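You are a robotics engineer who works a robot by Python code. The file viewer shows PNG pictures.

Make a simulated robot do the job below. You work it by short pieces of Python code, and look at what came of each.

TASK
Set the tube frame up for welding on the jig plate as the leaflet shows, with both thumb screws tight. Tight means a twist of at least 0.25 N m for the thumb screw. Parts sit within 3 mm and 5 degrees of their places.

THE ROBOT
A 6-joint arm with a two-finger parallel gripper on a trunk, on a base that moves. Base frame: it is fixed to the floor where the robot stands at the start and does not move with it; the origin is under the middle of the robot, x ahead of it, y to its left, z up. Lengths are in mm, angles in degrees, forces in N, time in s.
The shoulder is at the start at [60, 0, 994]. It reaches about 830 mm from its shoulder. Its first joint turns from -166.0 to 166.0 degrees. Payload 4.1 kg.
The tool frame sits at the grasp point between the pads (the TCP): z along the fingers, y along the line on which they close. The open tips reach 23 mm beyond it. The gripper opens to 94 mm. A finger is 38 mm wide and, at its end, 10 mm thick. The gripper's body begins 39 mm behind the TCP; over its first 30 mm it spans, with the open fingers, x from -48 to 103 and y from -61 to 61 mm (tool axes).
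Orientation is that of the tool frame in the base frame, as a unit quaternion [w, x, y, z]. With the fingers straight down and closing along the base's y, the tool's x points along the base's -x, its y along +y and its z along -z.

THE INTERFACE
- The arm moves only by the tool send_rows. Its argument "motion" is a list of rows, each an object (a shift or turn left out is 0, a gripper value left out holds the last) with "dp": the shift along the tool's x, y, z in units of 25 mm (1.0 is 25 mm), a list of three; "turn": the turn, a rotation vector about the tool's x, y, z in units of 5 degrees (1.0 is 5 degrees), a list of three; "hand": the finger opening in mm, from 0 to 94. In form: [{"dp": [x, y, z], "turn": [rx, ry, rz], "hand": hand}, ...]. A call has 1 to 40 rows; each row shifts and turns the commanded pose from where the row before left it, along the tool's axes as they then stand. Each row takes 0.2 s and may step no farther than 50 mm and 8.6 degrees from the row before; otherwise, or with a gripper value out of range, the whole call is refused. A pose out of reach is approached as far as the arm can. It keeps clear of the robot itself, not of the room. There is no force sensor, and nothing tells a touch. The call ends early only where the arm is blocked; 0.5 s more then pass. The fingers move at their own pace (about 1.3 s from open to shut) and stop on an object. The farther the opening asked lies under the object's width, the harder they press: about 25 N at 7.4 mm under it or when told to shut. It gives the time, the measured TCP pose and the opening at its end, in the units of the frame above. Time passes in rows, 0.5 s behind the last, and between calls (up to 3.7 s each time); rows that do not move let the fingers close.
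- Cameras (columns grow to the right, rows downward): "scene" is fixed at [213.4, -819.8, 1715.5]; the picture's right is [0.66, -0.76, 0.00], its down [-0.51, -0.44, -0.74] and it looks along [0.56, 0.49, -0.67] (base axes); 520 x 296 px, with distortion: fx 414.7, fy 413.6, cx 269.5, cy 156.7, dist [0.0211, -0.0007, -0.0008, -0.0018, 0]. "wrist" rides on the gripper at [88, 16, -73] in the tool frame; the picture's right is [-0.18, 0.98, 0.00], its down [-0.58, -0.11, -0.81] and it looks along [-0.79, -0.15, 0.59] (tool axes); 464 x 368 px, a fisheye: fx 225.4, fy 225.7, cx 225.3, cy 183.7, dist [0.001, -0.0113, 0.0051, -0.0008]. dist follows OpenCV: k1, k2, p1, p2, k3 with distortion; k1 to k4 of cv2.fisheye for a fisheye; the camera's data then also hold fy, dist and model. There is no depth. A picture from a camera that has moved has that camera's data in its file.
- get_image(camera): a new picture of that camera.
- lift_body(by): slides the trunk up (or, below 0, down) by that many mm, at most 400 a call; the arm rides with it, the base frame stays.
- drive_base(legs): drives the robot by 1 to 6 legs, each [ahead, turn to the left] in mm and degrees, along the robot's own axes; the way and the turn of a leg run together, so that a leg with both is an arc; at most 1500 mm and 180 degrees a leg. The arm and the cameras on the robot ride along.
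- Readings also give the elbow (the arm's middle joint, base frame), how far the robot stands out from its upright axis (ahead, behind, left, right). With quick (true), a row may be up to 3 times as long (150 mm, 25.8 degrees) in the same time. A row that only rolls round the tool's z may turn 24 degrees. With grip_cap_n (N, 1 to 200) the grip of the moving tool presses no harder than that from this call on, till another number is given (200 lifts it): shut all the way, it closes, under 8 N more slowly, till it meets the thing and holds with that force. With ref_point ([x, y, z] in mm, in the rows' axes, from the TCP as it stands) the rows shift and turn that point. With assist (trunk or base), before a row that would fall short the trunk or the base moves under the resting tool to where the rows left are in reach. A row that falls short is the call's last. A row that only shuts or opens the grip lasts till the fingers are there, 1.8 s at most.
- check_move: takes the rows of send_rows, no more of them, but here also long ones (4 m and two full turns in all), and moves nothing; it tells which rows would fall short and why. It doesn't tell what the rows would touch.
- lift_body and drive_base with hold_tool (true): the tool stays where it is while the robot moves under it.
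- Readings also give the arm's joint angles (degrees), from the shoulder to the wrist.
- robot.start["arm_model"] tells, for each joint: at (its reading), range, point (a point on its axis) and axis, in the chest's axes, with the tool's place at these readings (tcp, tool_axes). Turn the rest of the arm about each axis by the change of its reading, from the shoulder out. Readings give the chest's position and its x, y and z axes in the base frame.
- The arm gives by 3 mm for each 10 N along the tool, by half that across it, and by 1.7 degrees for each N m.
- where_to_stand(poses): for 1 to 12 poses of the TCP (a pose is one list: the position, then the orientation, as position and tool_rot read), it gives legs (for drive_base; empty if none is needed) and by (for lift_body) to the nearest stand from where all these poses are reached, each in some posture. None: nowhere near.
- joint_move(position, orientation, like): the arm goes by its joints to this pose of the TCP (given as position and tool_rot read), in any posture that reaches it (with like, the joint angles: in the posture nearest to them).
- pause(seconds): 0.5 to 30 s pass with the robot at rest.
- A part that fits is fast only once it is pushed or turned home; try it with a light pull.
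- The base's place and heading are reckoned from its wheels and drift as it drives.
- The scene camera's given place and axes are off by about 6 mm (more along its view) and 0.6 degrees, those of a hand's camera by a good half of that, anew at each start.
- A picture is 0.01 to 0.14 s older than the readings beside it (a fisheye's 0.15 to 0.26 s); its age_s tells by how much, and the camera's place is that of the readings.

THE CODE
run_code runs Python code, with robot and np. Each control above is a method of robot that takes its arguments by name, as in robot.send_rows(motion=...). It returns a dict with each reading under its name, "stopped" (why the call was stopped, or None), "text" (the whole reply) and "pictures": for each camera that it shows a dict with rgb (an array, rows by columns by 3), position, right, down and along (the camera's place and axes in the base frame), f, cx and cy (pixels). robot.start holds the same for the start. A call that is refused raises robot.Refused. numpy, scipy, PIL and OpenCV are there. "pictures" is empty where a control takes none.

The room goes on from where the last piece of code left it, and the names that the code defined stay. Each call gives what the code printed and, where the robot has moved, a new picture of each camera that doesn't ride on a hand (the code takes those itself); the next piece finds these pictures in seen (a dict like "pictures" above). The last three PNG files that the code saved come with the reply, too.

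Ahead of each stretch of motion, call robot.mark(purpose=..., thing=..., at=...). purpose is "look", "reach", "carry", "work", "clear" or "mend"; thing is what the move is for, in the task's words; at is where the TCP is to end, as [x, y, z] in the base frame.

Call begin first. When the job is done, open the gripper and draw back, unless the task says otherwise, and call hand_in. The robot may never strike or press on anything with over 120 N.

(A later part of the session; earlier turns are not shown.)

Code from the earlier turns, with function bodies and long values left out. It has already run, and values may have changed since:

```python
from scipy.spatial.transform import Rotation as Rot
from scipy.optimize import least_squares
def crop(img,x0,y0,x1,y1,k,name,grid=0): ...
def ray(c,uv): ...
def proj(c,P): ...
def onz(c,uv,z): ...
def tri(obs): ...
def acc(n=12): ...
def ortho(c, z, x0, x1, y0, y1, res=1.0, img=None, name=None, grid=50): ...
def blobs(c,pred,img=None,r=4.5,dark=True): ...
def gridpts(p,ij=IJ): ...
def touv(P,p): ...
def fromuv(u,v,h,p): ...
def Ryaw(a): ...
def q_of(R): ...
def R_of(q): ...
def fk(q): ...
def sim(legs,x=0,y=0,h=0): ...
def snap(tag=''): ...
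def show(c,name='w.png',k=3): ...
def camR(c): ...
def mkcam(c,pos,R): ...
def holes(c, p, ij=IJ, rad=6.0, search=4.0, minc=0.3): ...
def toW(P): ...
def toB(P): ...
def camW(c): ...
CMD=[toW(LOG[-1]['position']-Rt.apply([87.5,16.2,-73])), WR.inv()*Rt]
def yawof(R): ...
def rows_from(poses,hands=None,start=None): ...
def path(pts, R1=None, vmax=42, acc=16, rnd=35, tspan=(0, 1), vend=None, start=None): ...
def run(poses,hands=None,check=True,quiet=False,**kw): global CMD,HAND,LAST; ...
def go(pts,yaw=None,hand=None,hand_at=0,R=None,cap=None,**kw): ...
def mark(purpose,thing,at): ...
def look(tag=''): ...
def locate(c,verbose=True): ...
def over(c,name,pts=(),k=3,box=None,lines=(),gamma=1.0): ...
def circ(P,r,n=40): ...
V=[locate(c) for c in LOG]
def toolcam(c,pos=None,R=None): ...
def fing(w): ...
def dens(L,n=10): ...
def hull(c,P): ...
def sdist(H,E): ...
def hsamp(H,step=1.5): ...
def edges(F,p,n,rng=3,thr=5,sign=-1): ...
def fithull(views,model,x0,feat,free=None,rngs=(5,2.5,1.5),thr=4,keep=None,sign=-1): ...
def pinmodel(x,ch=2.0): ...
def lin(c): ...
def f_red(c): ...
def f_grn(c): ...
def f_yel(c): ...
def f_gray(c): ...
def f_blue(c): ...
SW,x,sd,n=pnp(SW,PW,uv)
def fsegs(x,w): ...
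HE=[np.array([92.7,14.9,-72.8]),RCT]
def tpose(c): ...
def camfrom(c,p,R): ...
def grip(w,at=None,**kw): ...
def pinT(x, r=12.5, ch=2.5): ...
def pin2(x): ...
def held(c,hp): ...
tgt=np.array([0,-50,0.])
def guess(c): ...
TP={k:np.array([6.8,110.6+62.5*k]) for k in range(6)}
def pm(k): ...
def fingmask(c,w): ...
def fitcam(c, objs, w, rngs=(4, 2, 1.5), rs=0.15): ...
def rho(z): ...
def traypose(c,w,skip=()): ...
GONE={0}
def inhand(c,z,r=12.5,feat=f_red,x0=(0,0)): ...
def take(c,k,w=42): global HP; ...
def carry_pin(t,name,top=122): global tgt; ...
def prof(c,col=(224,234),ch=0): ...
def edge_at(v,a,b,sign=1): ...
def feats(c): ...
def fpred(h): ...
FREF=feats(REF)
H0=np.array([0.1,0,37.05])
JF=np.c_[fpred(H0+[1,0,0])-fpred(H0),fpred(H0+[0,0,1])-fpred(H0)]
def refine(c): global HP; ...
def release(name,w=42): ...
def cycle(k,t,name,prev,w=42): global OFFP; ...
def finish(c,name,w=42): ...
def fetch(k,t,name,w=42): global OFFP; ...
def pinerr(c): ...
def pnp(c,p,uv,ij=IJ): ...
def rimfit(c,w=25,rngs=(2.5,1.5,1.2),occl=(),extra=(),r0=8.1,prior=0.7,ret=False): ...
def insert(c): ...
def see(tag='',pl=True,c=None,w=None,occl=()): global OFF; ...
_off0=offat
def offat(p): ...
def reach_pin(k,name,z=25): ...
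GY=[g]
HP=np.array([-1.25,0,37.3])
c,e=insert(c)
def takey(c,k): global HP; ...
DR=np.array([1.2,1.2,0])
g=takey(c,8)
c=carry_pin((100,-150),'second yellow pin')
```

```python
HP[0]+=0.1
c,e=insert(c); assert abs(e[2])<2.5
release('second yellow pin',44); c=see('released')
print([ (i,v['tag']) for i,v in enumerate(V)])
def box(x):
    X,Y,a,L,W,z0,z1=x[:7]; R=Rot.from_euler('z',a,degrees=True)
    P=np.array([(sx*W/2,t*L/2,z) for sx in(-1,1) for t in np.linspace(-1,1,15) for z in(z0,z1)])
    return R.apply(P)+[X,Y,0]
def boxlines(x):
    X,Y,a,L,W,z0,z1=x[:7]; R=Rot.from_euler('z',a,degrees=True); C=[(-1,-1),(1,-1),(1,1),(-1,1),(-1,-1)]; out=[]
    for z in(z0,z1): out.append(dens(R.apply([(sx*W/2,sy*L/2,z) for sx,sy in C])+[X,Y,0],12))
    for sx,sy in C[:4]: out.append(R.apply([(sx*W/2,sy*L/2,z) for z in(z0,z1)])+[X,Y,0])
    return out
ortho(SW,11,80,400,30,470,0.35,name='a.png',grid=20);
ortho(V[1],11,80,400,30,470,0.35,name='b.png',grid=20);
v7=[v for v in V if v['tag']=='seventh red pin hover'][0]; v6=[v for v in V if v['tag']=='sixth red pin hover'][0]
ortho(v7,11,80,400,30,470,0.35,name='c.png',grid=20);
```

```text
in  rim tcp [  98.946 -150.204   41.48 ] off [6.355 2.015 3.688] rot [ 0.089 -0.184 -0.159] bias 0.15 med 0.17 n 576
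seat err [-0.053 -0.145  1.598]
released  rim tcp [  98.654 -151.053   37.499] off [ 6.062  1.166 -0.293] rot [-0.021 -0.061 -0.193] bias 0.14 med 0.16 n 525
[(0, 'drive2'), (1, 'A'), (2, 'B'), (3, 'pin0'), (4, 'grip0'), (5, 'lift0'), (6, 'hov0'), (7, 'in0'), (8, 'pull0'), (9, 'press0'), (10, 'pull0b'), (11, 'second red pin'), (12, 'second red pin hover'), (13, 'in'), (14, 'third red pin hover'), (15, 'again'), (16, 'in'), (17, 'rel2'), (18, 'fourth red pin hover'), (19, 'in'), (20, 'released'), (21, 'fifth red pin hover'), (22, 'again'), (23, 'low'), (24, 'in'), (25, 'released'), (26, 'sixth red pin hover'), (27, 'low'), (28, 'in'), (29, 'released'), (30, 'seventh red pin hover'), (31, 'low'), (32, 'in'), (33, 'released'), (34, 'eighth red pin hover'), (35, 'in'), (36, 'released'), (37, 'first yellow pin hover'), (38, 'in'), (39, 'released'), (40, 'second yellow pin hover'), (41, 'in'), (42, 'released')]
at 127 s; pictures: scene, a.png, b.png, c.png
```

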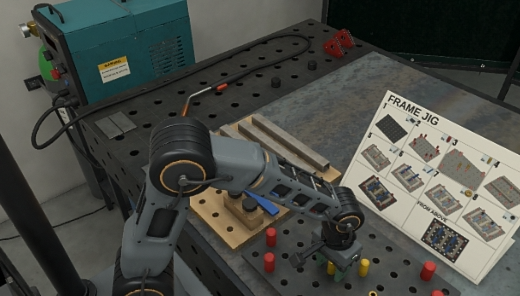

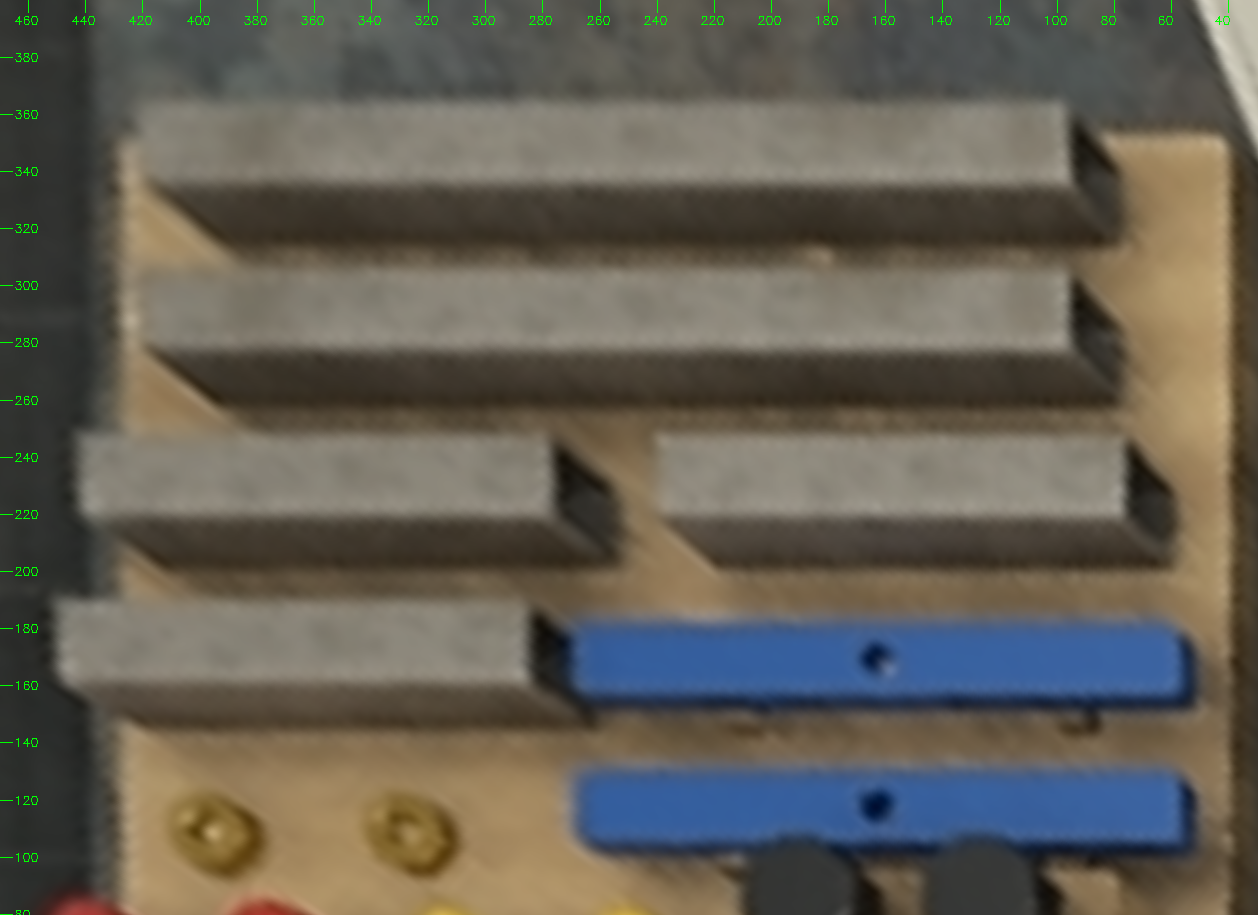

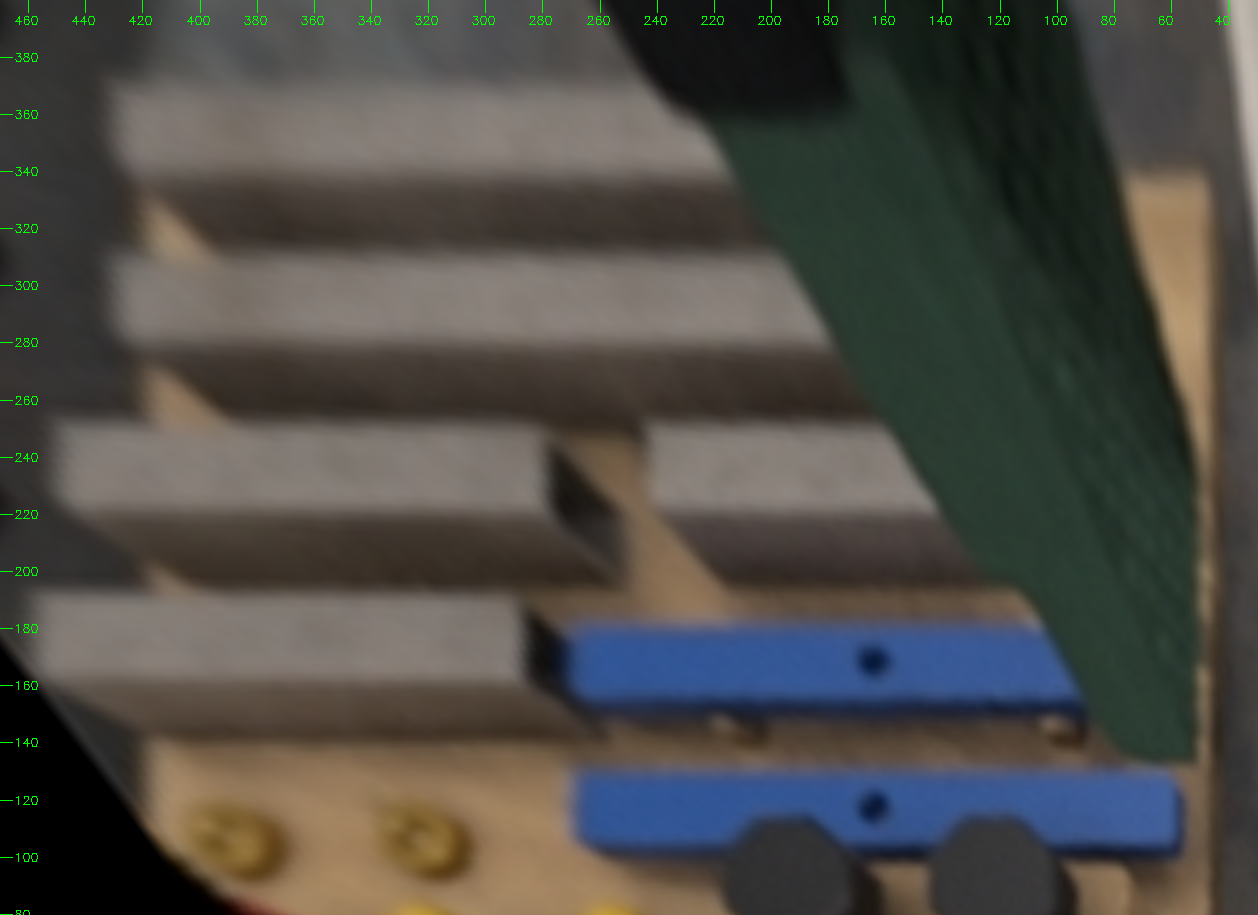

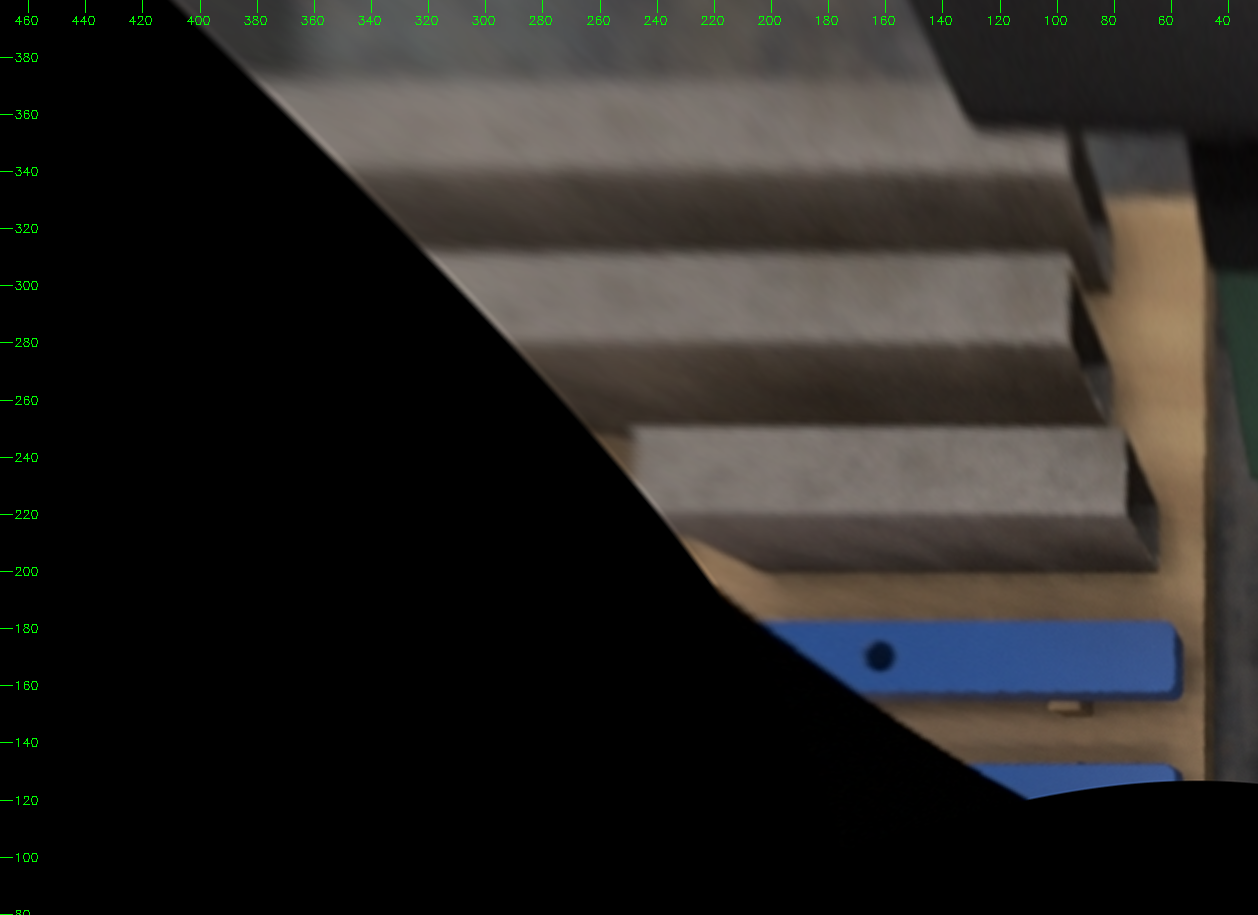

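```python
over(V[42],'c.png',k=6,box=(170,80,290,215),gamma=0.7,lines=[circ(tgt,9.5),circ(tgt+[0,0,45],7)])
def boxsegs(x,camp,m=3):
    X,Y,a,L,W,z0,z1=x[:7]; R=Rot.from_euler('z',a,degrees=True); cl=R.inv().apply(camp-[X,Y,0]); S={}
    vis={('x',s):cl[0]*s>W/2 for s in(-1,1)}; vis.update({('y',s):cl[1]*s>L/2 for s in(-1,1)})
    nL=int(x0L/5) if (x0L:=x[7] if len(x)>7 else 200) else 40
    for s in(-1,1):
        S['tx%d'%s]=np.linspace((s*W/2,-L/2+m,z1),(s*W/2,L/2-m,z1),nL)
        S['ty%d'%s]=np.linspace((-W/2+m,s*L/2,z1),(W/2-m,s*L/2,z1),10)
        S['bx%d'%s]=np.linspace((s*W/2,-L/2+m,z0),(s*W/2,L/2-m,z0),nL)
        for t in(-1,1): S['v%d%d'%(s,t)]=np.linspace((s*W/2,t*L/2,z0+m),(s*W/2,t*L/2,z1-m),8)
    keys=[k for k in S if k[0]=='t']+['bx%d'%s for s in(-1,1) if vis[('x',s)]]+['v%d%d'%(s,t) for s in(-1,1) for t in(-1,1) if vis[('x',s)] or vis[('y',t)]]
    return {k:R.apply(S[k])+[X,Y,0] for k in S},keys
def hidden(camp,P,x,sh=0.7):
    X,Y,a,L,W,z0,z1=x[:7]; R=Rot.from_euler('z',a,degrees=True); o=R.inv().apply(camp-[X,Y,0]); d=R.inv().apply(P-[X,Y,0])-o
    lo=np.array([-W/2-sh,-L/2-sh,z0-sh]); hi=np.array([W/2+sh,L/2+sh,z1+sh]); d=np.where(np.abs(d)<1e-9,1e-9,d)
    t1=(lo-o)/d; t2=(hi-o)/d; tn=np.minimum(t1,t2).max(1); tf=np.maximum(t1,t2).min(1); return (tn<tf)&(tn<1)&(tf>0)
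def fitbox(views,x0,free,others=(),rngs=(3,2,1.2),feat=f_gray,thr=3,use=None):
    x=np.array(x0,float); Fs=[feat(c) for c in views]; Ms=[fingmask(c,c.get('w',c['read']['grip_width'])) if c['model']=='fisheye' else np.zeros(c['rgb'].shape[:2],bool) for c in views]
    for rng in rngs:
        D=[]
        for c,F,M in zip(views,Fs,Ms):
            S,keys=boxsegs(x,c['position'])
            for k in keys:
                if use and not use(k): continue
                p=proj(c,S[k]); d=np.gradient(p,axis=0); ln=np.linalg.norm(d,axis=1); n=np.c_[d[:,1],-d[:,0]]/ln[:,None]
                e,ok=edges(F,p,n,rng,thr,0)
                if c['model']=='fisheye': ok&=np.hypot(p[:,0]-c['cx'],p[:,1]-c['cy'])<238
                ei=np.clip(np.round(p).astype(int),0,[M.shape[1]-1,M.shape[0]-1]); ok&=~M[ei[:,1],ei[:,0]]
                for o in others: ok&=~hidden(c['position'],S[k],o,1.5)
                if ok.sum()>1: D.append((c,k,e,n,ok,np.clip(ln/2,0,1)**0.5))
        def res(y):
            xx=x.copy(); xx[free]=y; S=boxsegs(xx,np.zeros(3))[0]
            return np.concatenate([(((proj(c,S[k])-e)*n).sum(1)*wt)[ok] for c,k,e,n,ok,wt in D])
        r=least_squares(res,x[free],loss='cauchy',f_scale=0.25); x[free]=r.x
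    return x,round(float(np.median(np.abs(r.fun))),2),D
TB={'Lfar':[346,251,0,322,28,-14,15,320],'Lnear':[289,251,0,322,28,-14,15,320],'S1':[231,154,0,165,28,-14,15,165],'S2':[231,354,0,165,28,-14,15,165],'S3':[173,362,0,165,28,-14,15,165],
    'B1':[117,163,0,212,25,3,11,210],'B2':[169,163,0,212,25,3,11,210]}
TB={k:np.array(v,float) for k,v in TB.items()}
BLK=np.array([63,123,0,110,42,-14,58.])
VS=[SW,V[0],V[1],V[2],V[26],V[27],V[30],V[31]]+GY
for it in range(2):
  for k in TB:
    TB[k],e,D=fitbox(VS,TB[k],[0,1,2,3,4,5,6],[TB[o] for o in TB if o!=k]+[BLK],feat=f_gray if k[0]!='B' else f_blue,rngs=(3,2,1.2) if it==0 else (1.2,),use=None if k[0]!='B' else (lambda k:k[0]=='t' or k[0]=='b'))
    if it: print(k,TB[k],e,sum(d[4].sum() for d in D))
L=[l for k in TB for l in boxlines(TB[k])]
over(V[30],'a.png',k=6,box=(290,0,464,230),lines=L); over(SW,'b.png',k=8,box=(190,105,350,225),lines=L);
```

```text
Lfar [345.294 255.267  -0.311 326.936  28.664 -11.309  16.305 320.   ] 0.11 898
Lnear [288.241 256.202  -0.18  326.404  28.487 -11.986  15.934 320.   ] 0.1 931
S1 [230.805 155.95   -0.087 164.339  28.394 -12.758  15.391 165.   ] 0.11 782
S2 [231.244 357.526  -0.077 165.34   28.557 -13.583  15.313 165.   ] 0.11 489
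S3 [173.251 365.721  -0.075 164.945  28.852 -13.342  15.159 165.   ] 0.11 568
B1 [120.95  167.957   0.064 215.395  25.04    6.243   6.206 210.   ] 0.09 389
B2 [172.989 167.735  -0.078 213.56   25.48    6.209   6.17  210.   ] 0.08 659
at 127 s; pictures: c.png, a.png, b.png
```

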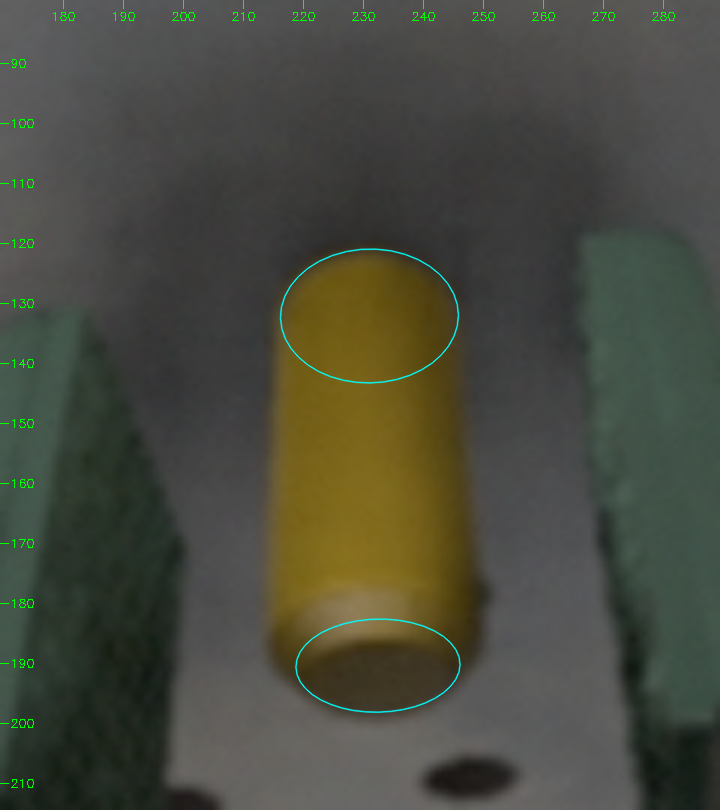

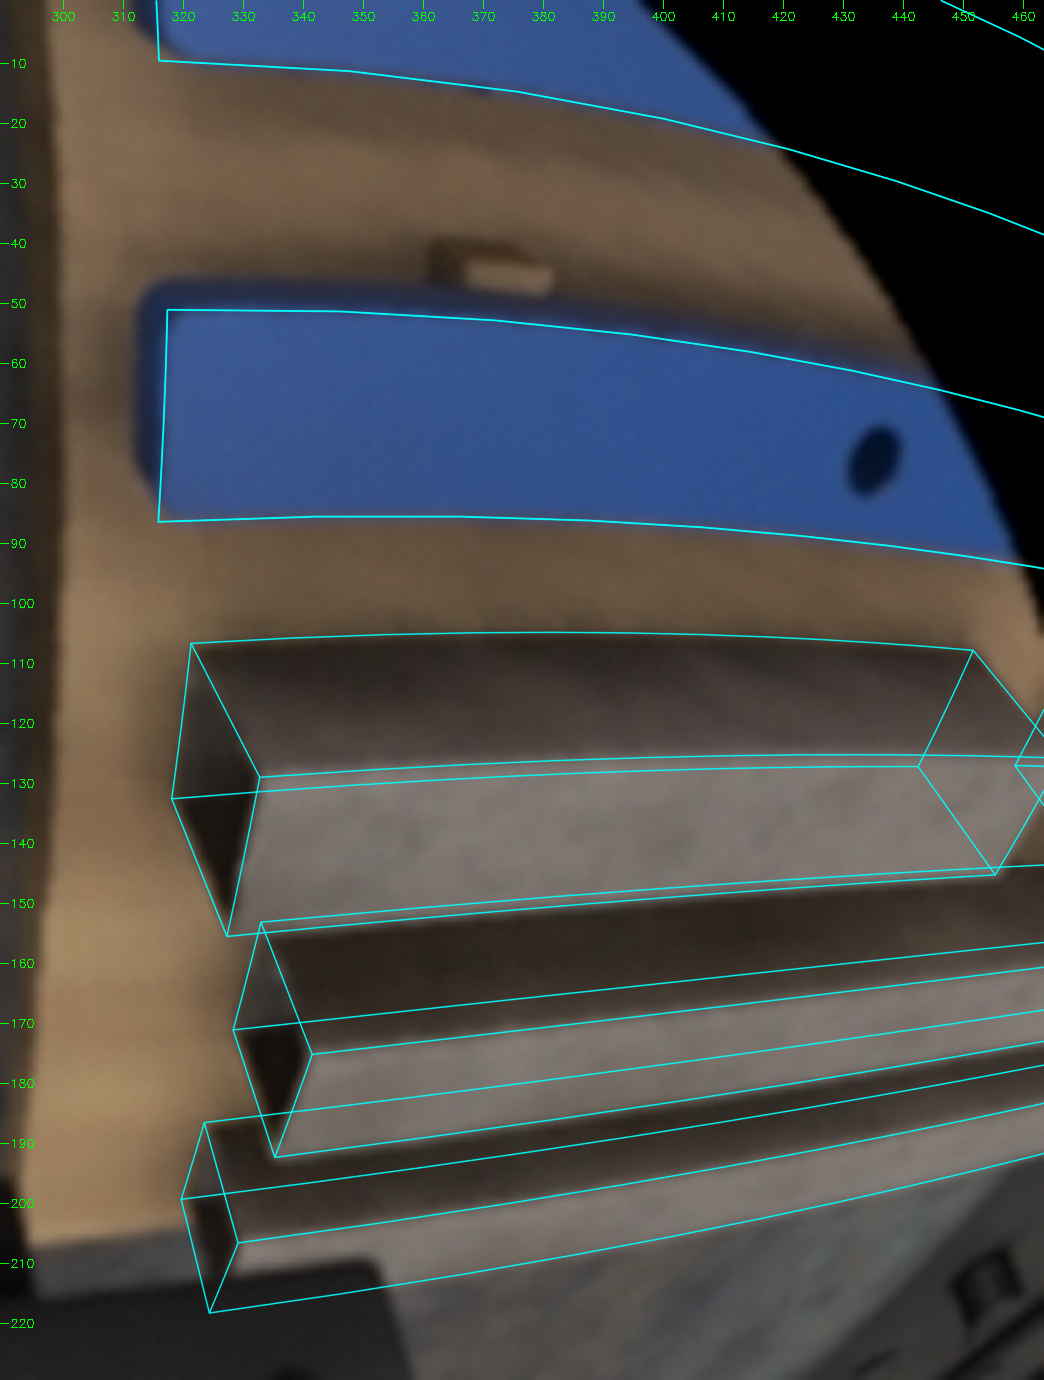

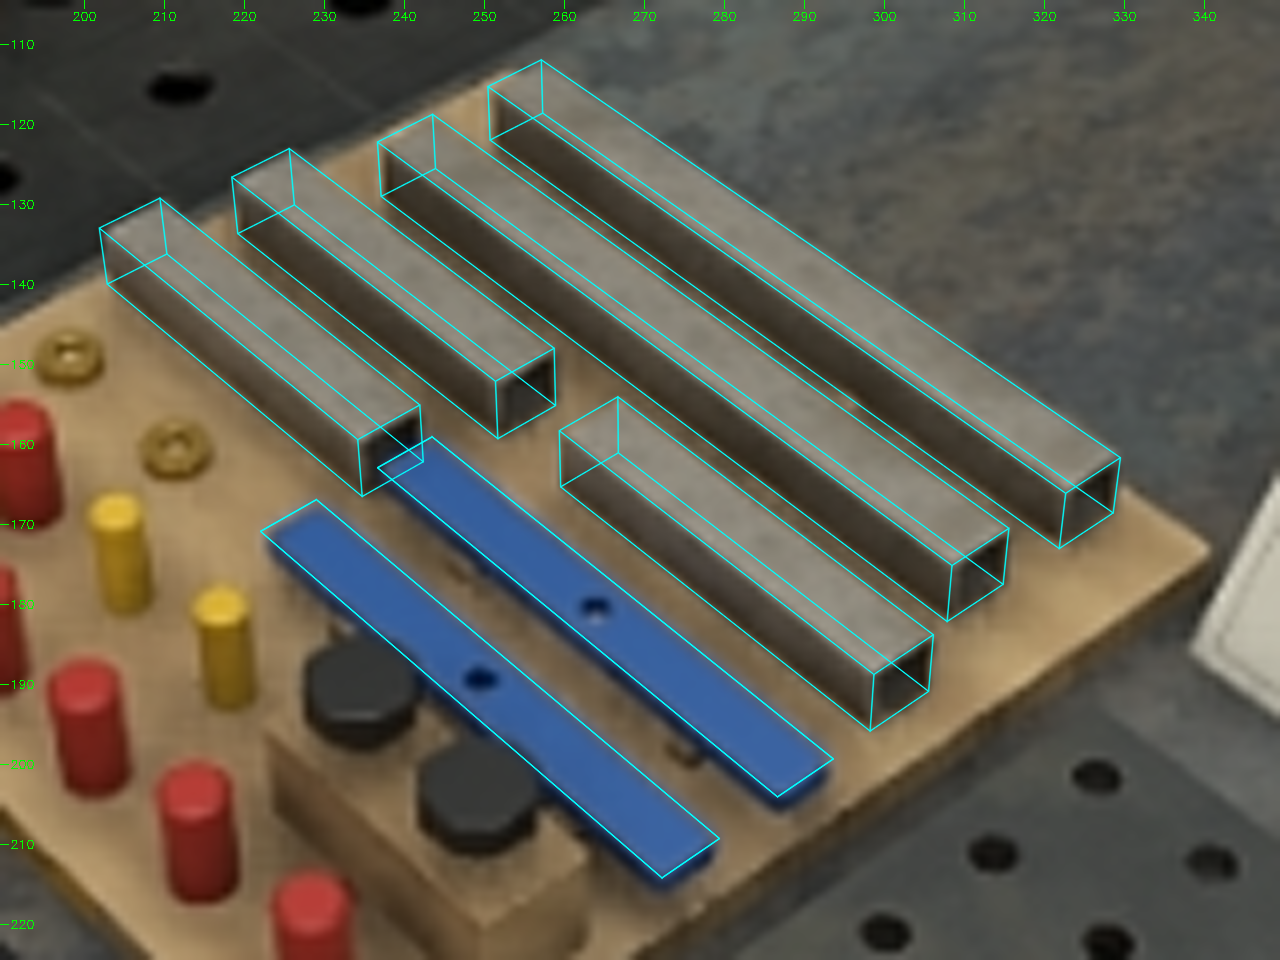

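```python
P=np.array([288.2,256,16]); mark('reach','first long tube',P)
OFFT=np.array([8.0,1.5,1.5])
a=CMD[0].copy(); a[2]=112
go([a,np.array([288.2,256,112])-OFFT],yaw=90,vmax=46,acc=17,vend=14,rnd=30,tspan=(0.2,1))
c=see('Lnear above',pl=False)
L=[l for k in TB for l in boxlines(TB[k])]
over(c,'a.png',lines=L); show(c,'b.png')
```

```text
t 129.7 cmd [280.2 254.5 110.5] read-cmd [1.101 2.096 1.401] rot [0.064 0.248 0.062] grip 44.4 J [-21.6, 41.6, 0.0, 59.5, 0.2, 79.1, -68.6] [-424.0, 166.0]
at 130 s; pictures: scene, a.png, b.png
```

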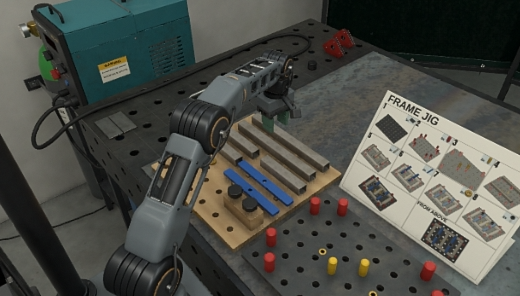

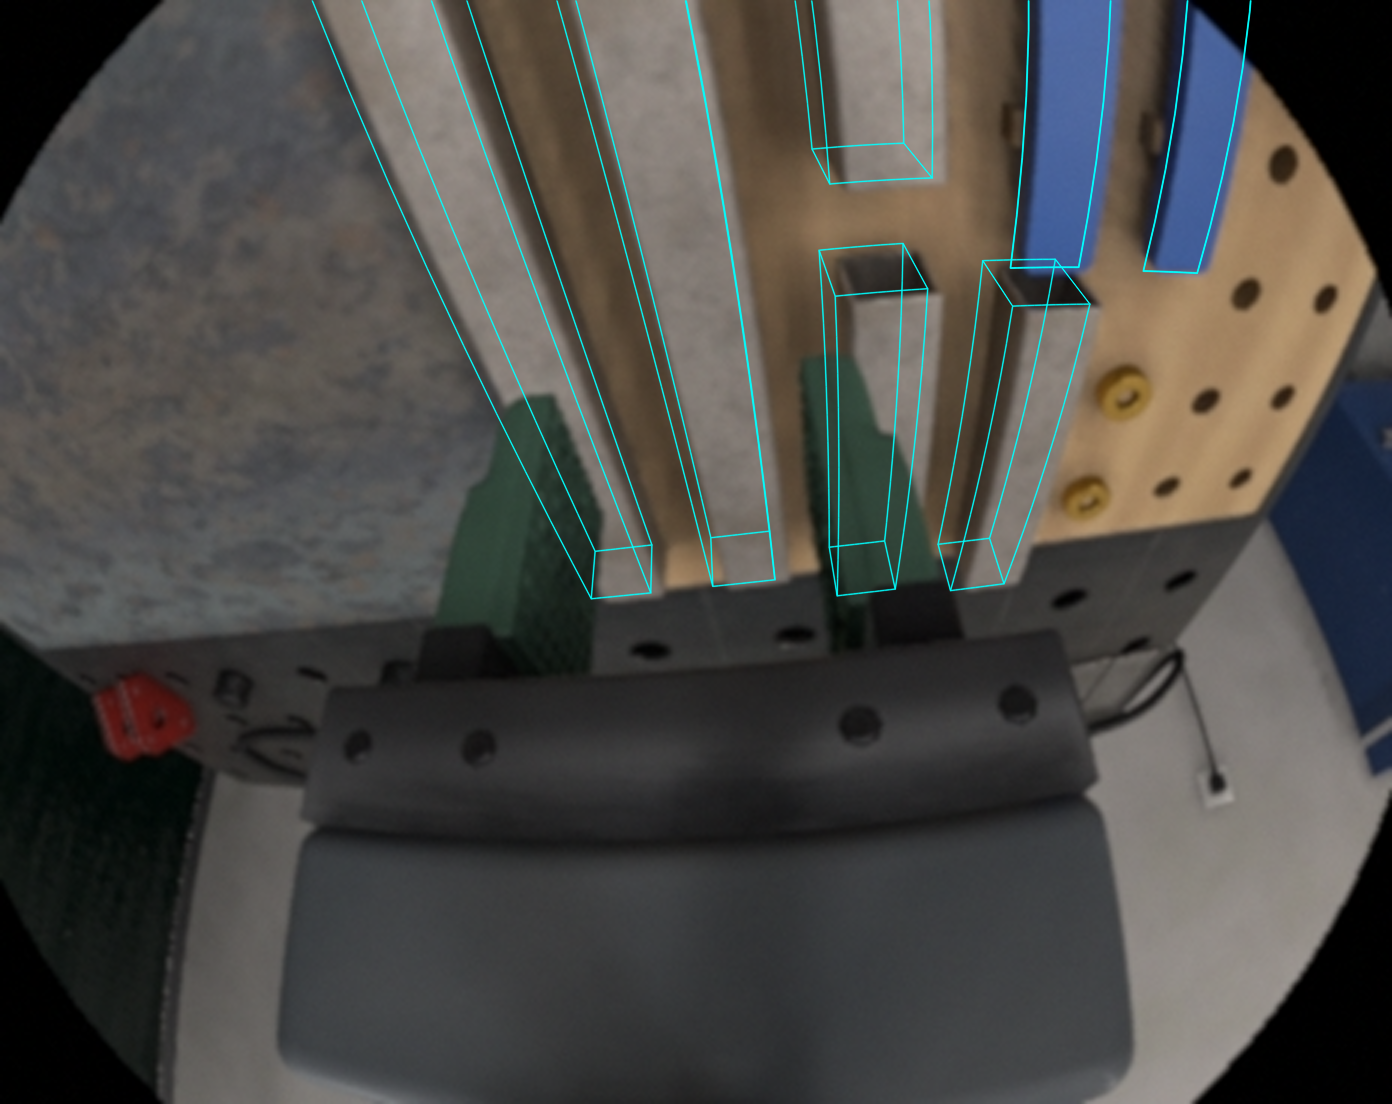

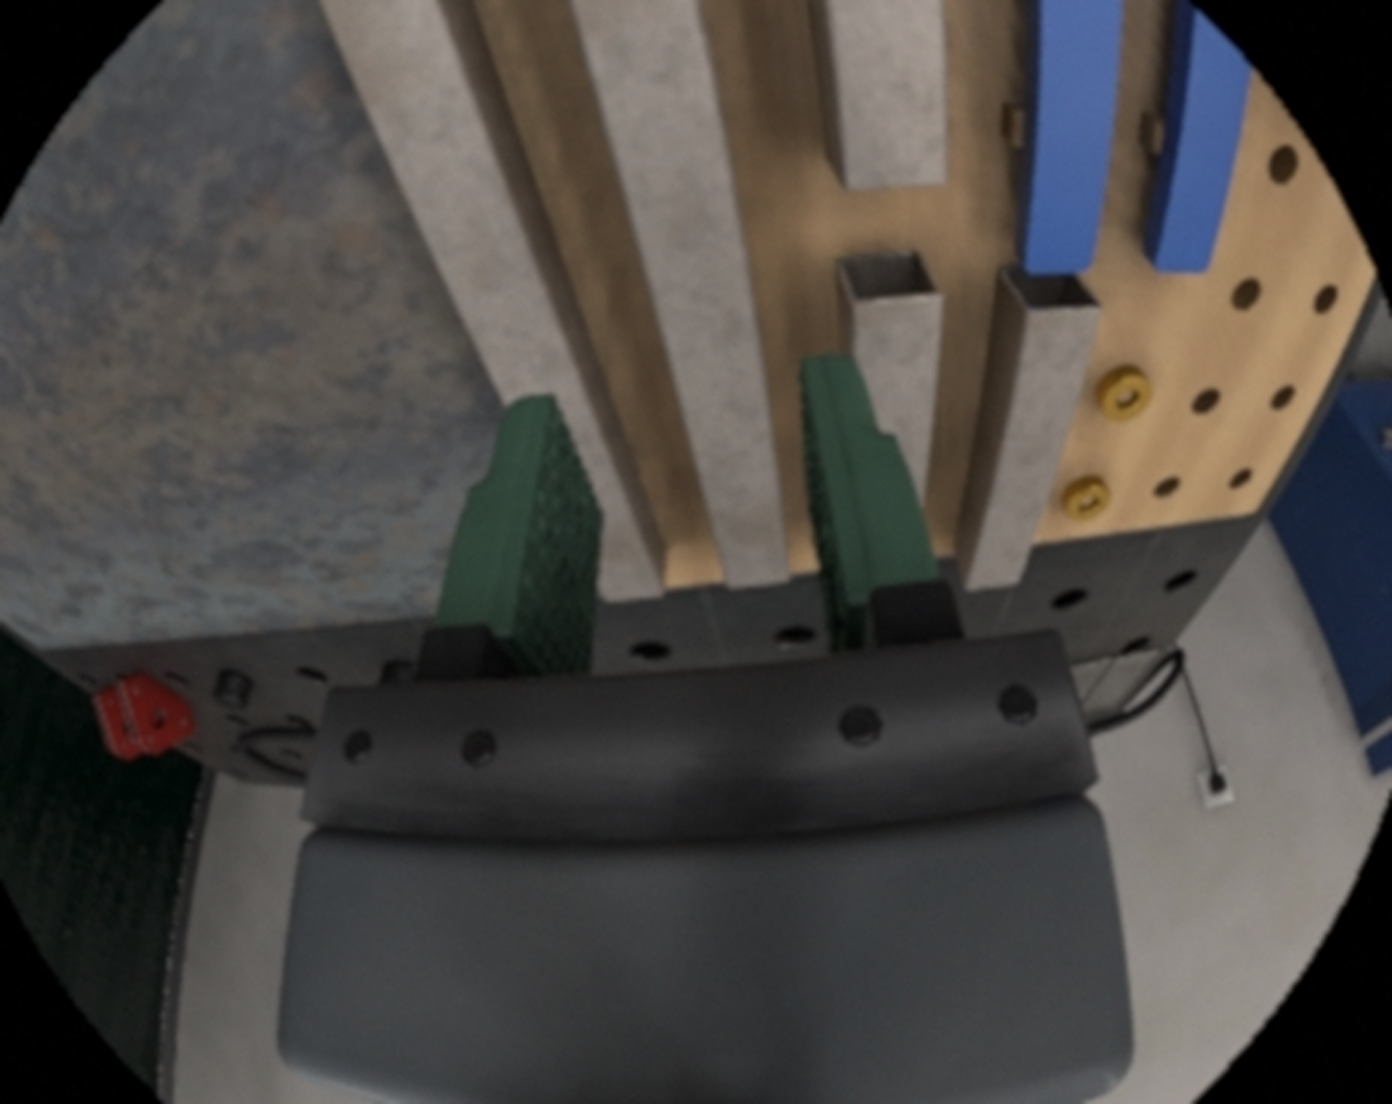

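```python
ONTRAY=set(TB)
def fitscene(c,keys=None,rngs=(6,3,1.5,1.2),shift=(0,0,0),prior=2.0,boxes=None,trayholes=True,quiet=False):
    boxes=boxes or {k:TB[k] for k in (keys or ONTRAY)}
    M=fingmask(c,c['read']['grip_width']); Rc=camR(c); x=np.r_[shift,0,0,0].astype(float)
    Rp=HE[1]@(Rot.from_rotvec(np.radians([0,0.1,-0.13]))*c['cmd'][1]).as_matrix().T
    f=lambda x:mkcam(c,c['position']+x[:3],Rc@Rot.from_rotvec(np.radians(x[3:6])).as_matrix().T)
    Fg,Fb=f_gray(c),f_blue(c); allb={**{k:TB[k] for k in ONTRAY},**boxes,'blk':BLK}
    for rng in rngs:
        g=f(x); PP=[];EE=[];NN=[];WW=[]
        items=[]
        for k,b in boxes.items():
            S,ks=boxsegs(b,g['position'])
            for kk in ks:
                if k[0]=='B' and kk[0]!='t': continue
                if rng>2 and kk[0]!='t': continue
                items.append((k,S[kk],Fb if k[0]=='B' else Fg,(np.array([b[0],b[1],b[6]]) if kk[0]=='t' else None)))
        if trayholes:
            for k in TP: items.append((None,circ((*TP[k],-14.2),9,24),-Fg,np.array([*TP[k],-14.2])))
        for k,S,F,cen in items:
            p=proj(g,S); d=np.gradient(p,axis=0); ln=np.linalg.norm(d,axis=1); n=np.c_[d[:,1],-d[:,0]]/ln[:,None]
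            if cen is not None:
                t=np.gradient(S,axis=0); o=np.c_[t[:,1],-t[:,0],0*t[:,0]]; o*=np.sign(((S-cen)*o).sum(1))[:,None]/np.linalg.norm(o,axis=1)[:,None]
                n*=np.sign(((proj(g,S+0.1*o)-p)*n).sum(1))[:,None]
            e,ok=edges(F,p,n,rng,3,-1 if cen is not None else 0)
            ok&=np.hypot(p[:,0]-c['cx'],p[:,1]-c['cy'])<238
            ei=np.clip(np.round(p).astype(int),0,[463,367]); ok&=~M[ei[:,1],ei[:,0]]
            for o,b in allb.items():
                if o!=k: ok&=~hidden(g['position'],S,b,1.5)
            PP.append(S[ok]);EE.append(e[ok]);NN.append(n[ok]);WW.append(np.clip(ln[ok]/2,0,1)**0.5)
        PP,EE,NN,WW=map(np.concatenate,(PP,EE,NN,WW))
        def res(x):
            g=f(x); return np.r_[((proj(g,PP)-EE)*NN).sum(1)*WW,np.degrees(Rot.from_matrix(camR(g).T@Rp).as_rotvec())*prior]
        r=least_squares(res,x,loss=rho,f_scale=0.25 if rng<2 else 1.0); x=r.x
    g=f(x); g['e']=EE; p,R=tpose(g)
    if not quiet: print('  scene tcp',p,'off',p-c['cmd'][0],'rot',np.degrees((R*c['cmd'][1].inv()).as_rotvec()),'med',round(np.median(np.abs(r.fun)),2),'n',len(EE))
    return g
g=fitscene(c,shift=(3,0,0)); GL=[g]
for it in range(2):
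  for k in TB:
    TB[k],e,D=fitbox(VS+GL,TB[k],[0,1,2,3,4,5,6] if k[0]!='B' else [0,1,2,3,4,6],[TB[o] for o in TB if o!=k]+[BLK],feat=f_gray if k[0]!='B' else f_blue,rngs=(1.5,1.2),use=None if k[0]!='B' else (lambda k:k[0]=='t'))
    if k[0]=='B': TB[k][5]=TB[k][6]-8
    if it: print(k,TB[k],e,sum(d[4].sum() for d in D))
  g=fitscene(g,rngs=(1.5,1.2)); GL=[g]
over(g,'a.png',g['e'],lines=[l for k in TB for l in boxlines(TB[k])],k=4,box=(100,0,464,230));
```

```text
scene tcp [290.536 252.613 111.567] off [10.336 -1.887  1.067] rot [ 0.362  0.142 -0.974] med 0.26 n 680
  scene tcp [290.535 252.594 111.745] off [10.335 -1.906  1.245] rot [ 0.369  0.12  -0.935] med 0.18 n 689
Lfar [345.462 255.167  -0.313 326.597  28.267 -11.909  16.197 320.   ] 0.13 1046
Lnear [288.194 255.939  -0.162 325.964  28.164 -12.167  15.933 320.   ] 0.11 1033
S1 [230.884 155.9    -0.111 164.158  28.385 -12.875  15.311 165.   ] 0.12 830
S2 [230.937 357.248  -0.024 164.939  28.502 -13.209  15.519 165.   ] 0.11 536
S3 [172.787 365.376  -0.057 164.713  28.295 -13.236  15.521 165.   ] 0.13 689
B1 [120.981 167.987   0.01  215.394  25.16   -1.841   6.159 210.   ] 0.08 354
B2 [172.88  167.881  -0.034 213.947  25.39   -1.7     6.3   210.   ] 0.1 516
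  scene tcp [290.527 252.574 111.919] off [10.327 -1.926  1.419] rot [ 0.362  0.095 -0.918] med 0.18 n 686
at 130 s; pictures: a.png
```

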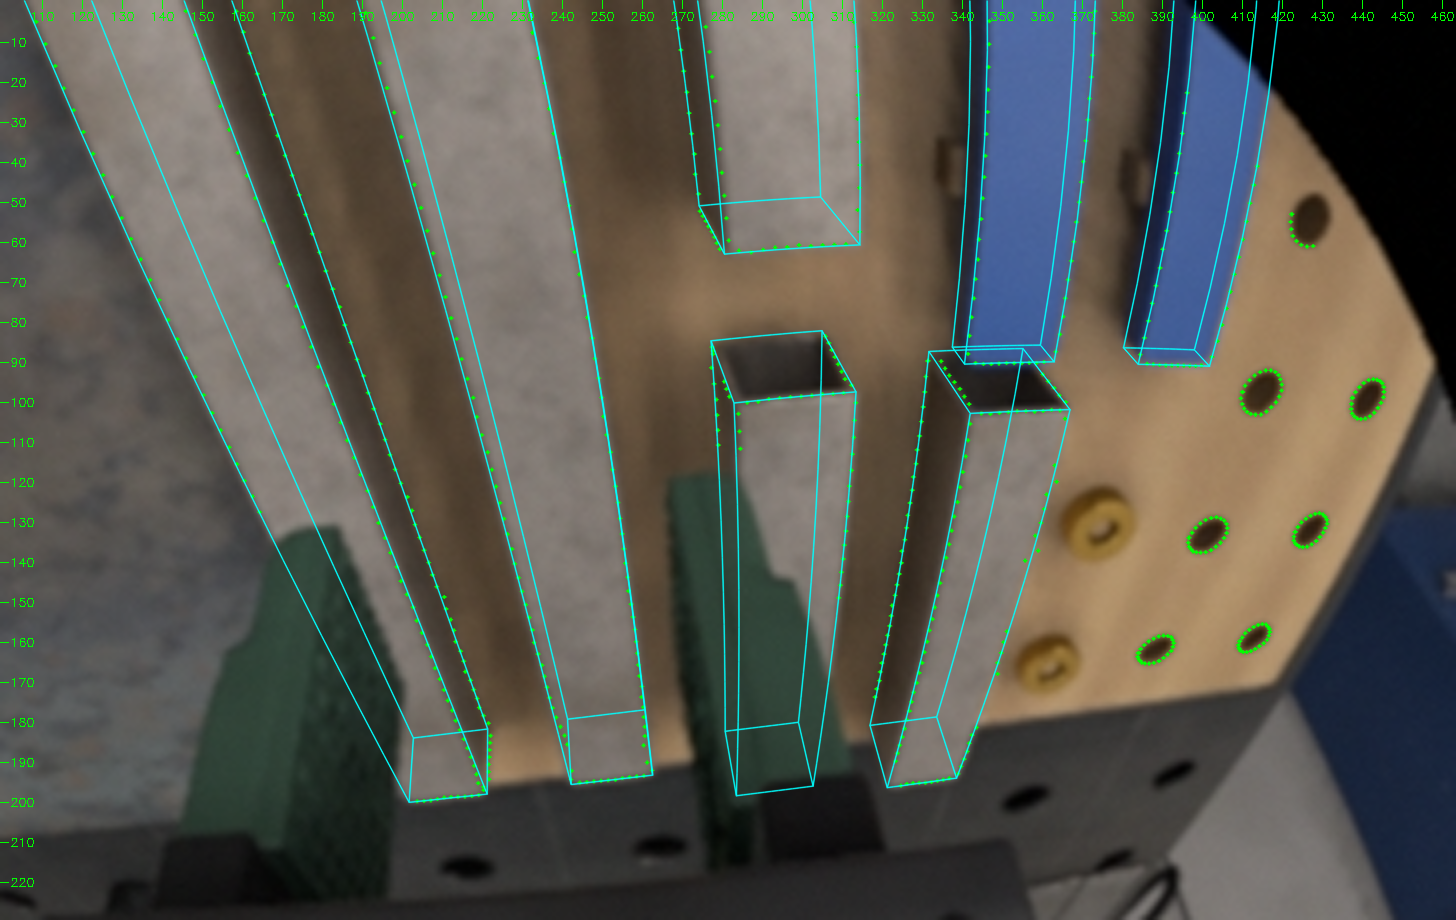

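```python
c=see('Lnear above2',pl=False); g=fitscene(c,shift=(3,-2,0))
```

```text
scene tcp [290.531 252.647 111.917] off [10.331 -1.853  1.417] rot [ 0.353  0.097 -0.903] med 0.18 n 685
at 130 s; pictures: none, as the robot has not moved
```

```python
def yawerr(c,want): return np.degrees((tpose(c)[1]*Ryaw(want).inv()).as_rotvec())
def toward(c,P,yaw,via=None,tilt=0.0,**kw):
    # move so that the true TCP (as seen in c) gets to P with the given yaw
    p,R=tpose(c); d=CMD[0]-p; e=yawerr(c,yaw); e[:2]*=tilt
    Rn=Rot.from_rotvec(np.radians(-e))*CMD[1]
    go([np.array(v,float)+d for v in (via or [])]+[np.array(P,float)+d],R=Rn,**kw)
toward(g,(288.2,255.9,18),89.85,via=[(288.2,255.9,60)],vmax=30,acc=14,vend=7,tspan=(0,0.5))
c=see('Lnear at',pl=False); g=fitscene(camfrom(c,np.array([288.2,255.9,18]),Ryaw(89.85)),rngs=(5,3,1.5,1.2))
over(g,'a.png',g['e'],lines=[l for k in TB for l in boxlines(TB[k])],k=3);
```

```text
t 131.3 cmd [277.869 257.753  16.583] read-cmd [ 1.285  1.87  -1.583] rot [0.137 0.336 0.204] grip 44.4 J [-22.1, 45.9, 0.0, 68.7, 0.2, 65.7, -69.1] [-424.0, 166.0]
  scene tcp [287.661 259.27   18.983] off [9.791 1.517 2.4  ] rot [0.259 0.13  0.059] med 0.19 n 404
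at 131 s; pictures: scene, a.png
```

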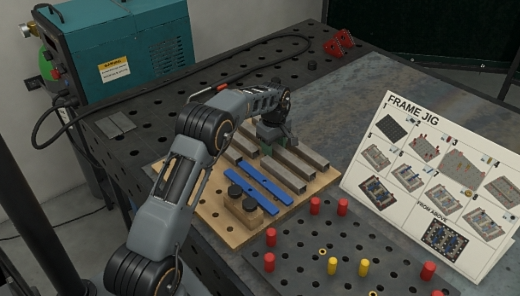

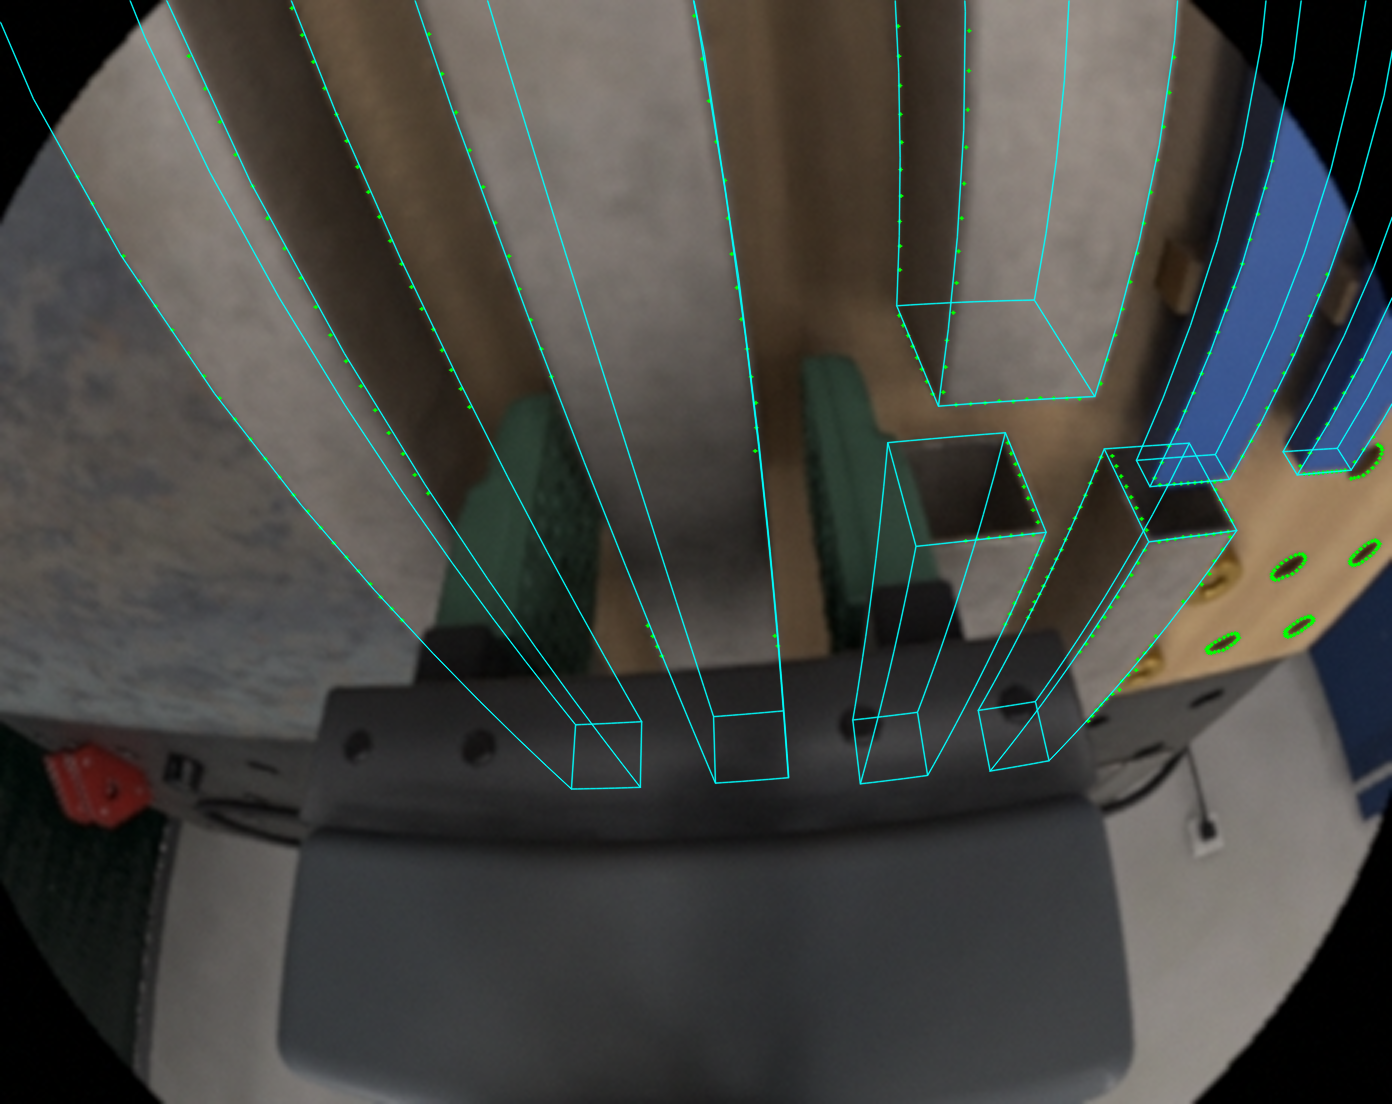

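```python
GL.append(g)
run([(CMD[0]+[0.4,-1.5,-1],Ryaw(90.0)),(CMD[0]+[0.4,-1.5,-1],Ryaw(90.0))],[None,0],check=False)
c=see('Lnear grip',pl=False); g=fitscene(camfrom(c,np.array([288,258,17.5]),Ryaw(90)),keys=ONTRAY-{'Lnear'},rngs=(4,2,1.5,1.2))
x,e,D=fitbox([g],TB['Lnear'],[0,2,4],[TB[o] for o in TB if o!='Lnear'],rngs=(2,1.5),use=lambda k:k[:2]=='tx'); print(x,e)
over(g,'a.png',g['e'],lines=boxlines(x),k=3);
```

```text
t 132.1 cmd [278.269 256.253  15.583] read-cmd [ 1.549  2.96  -1.183] rot [0.064 0.248 0.062] grip 29.8 J [-21.9, 45.9, 0.0, 68.7, 0.2, 65.5, -68.4] [-424.0, 166.0]
  scene tcp [288.911 257.417  16.434] off [10.642  1.164  0.85 ] rot [ 0.286  0.082 -0.093] med 0.19 n 363
[288.91  255.939  -0.771 325.964  27.209 -12.167  15.933 320.   ] 0.2
at 132 s; pictures: scene, a.png
```

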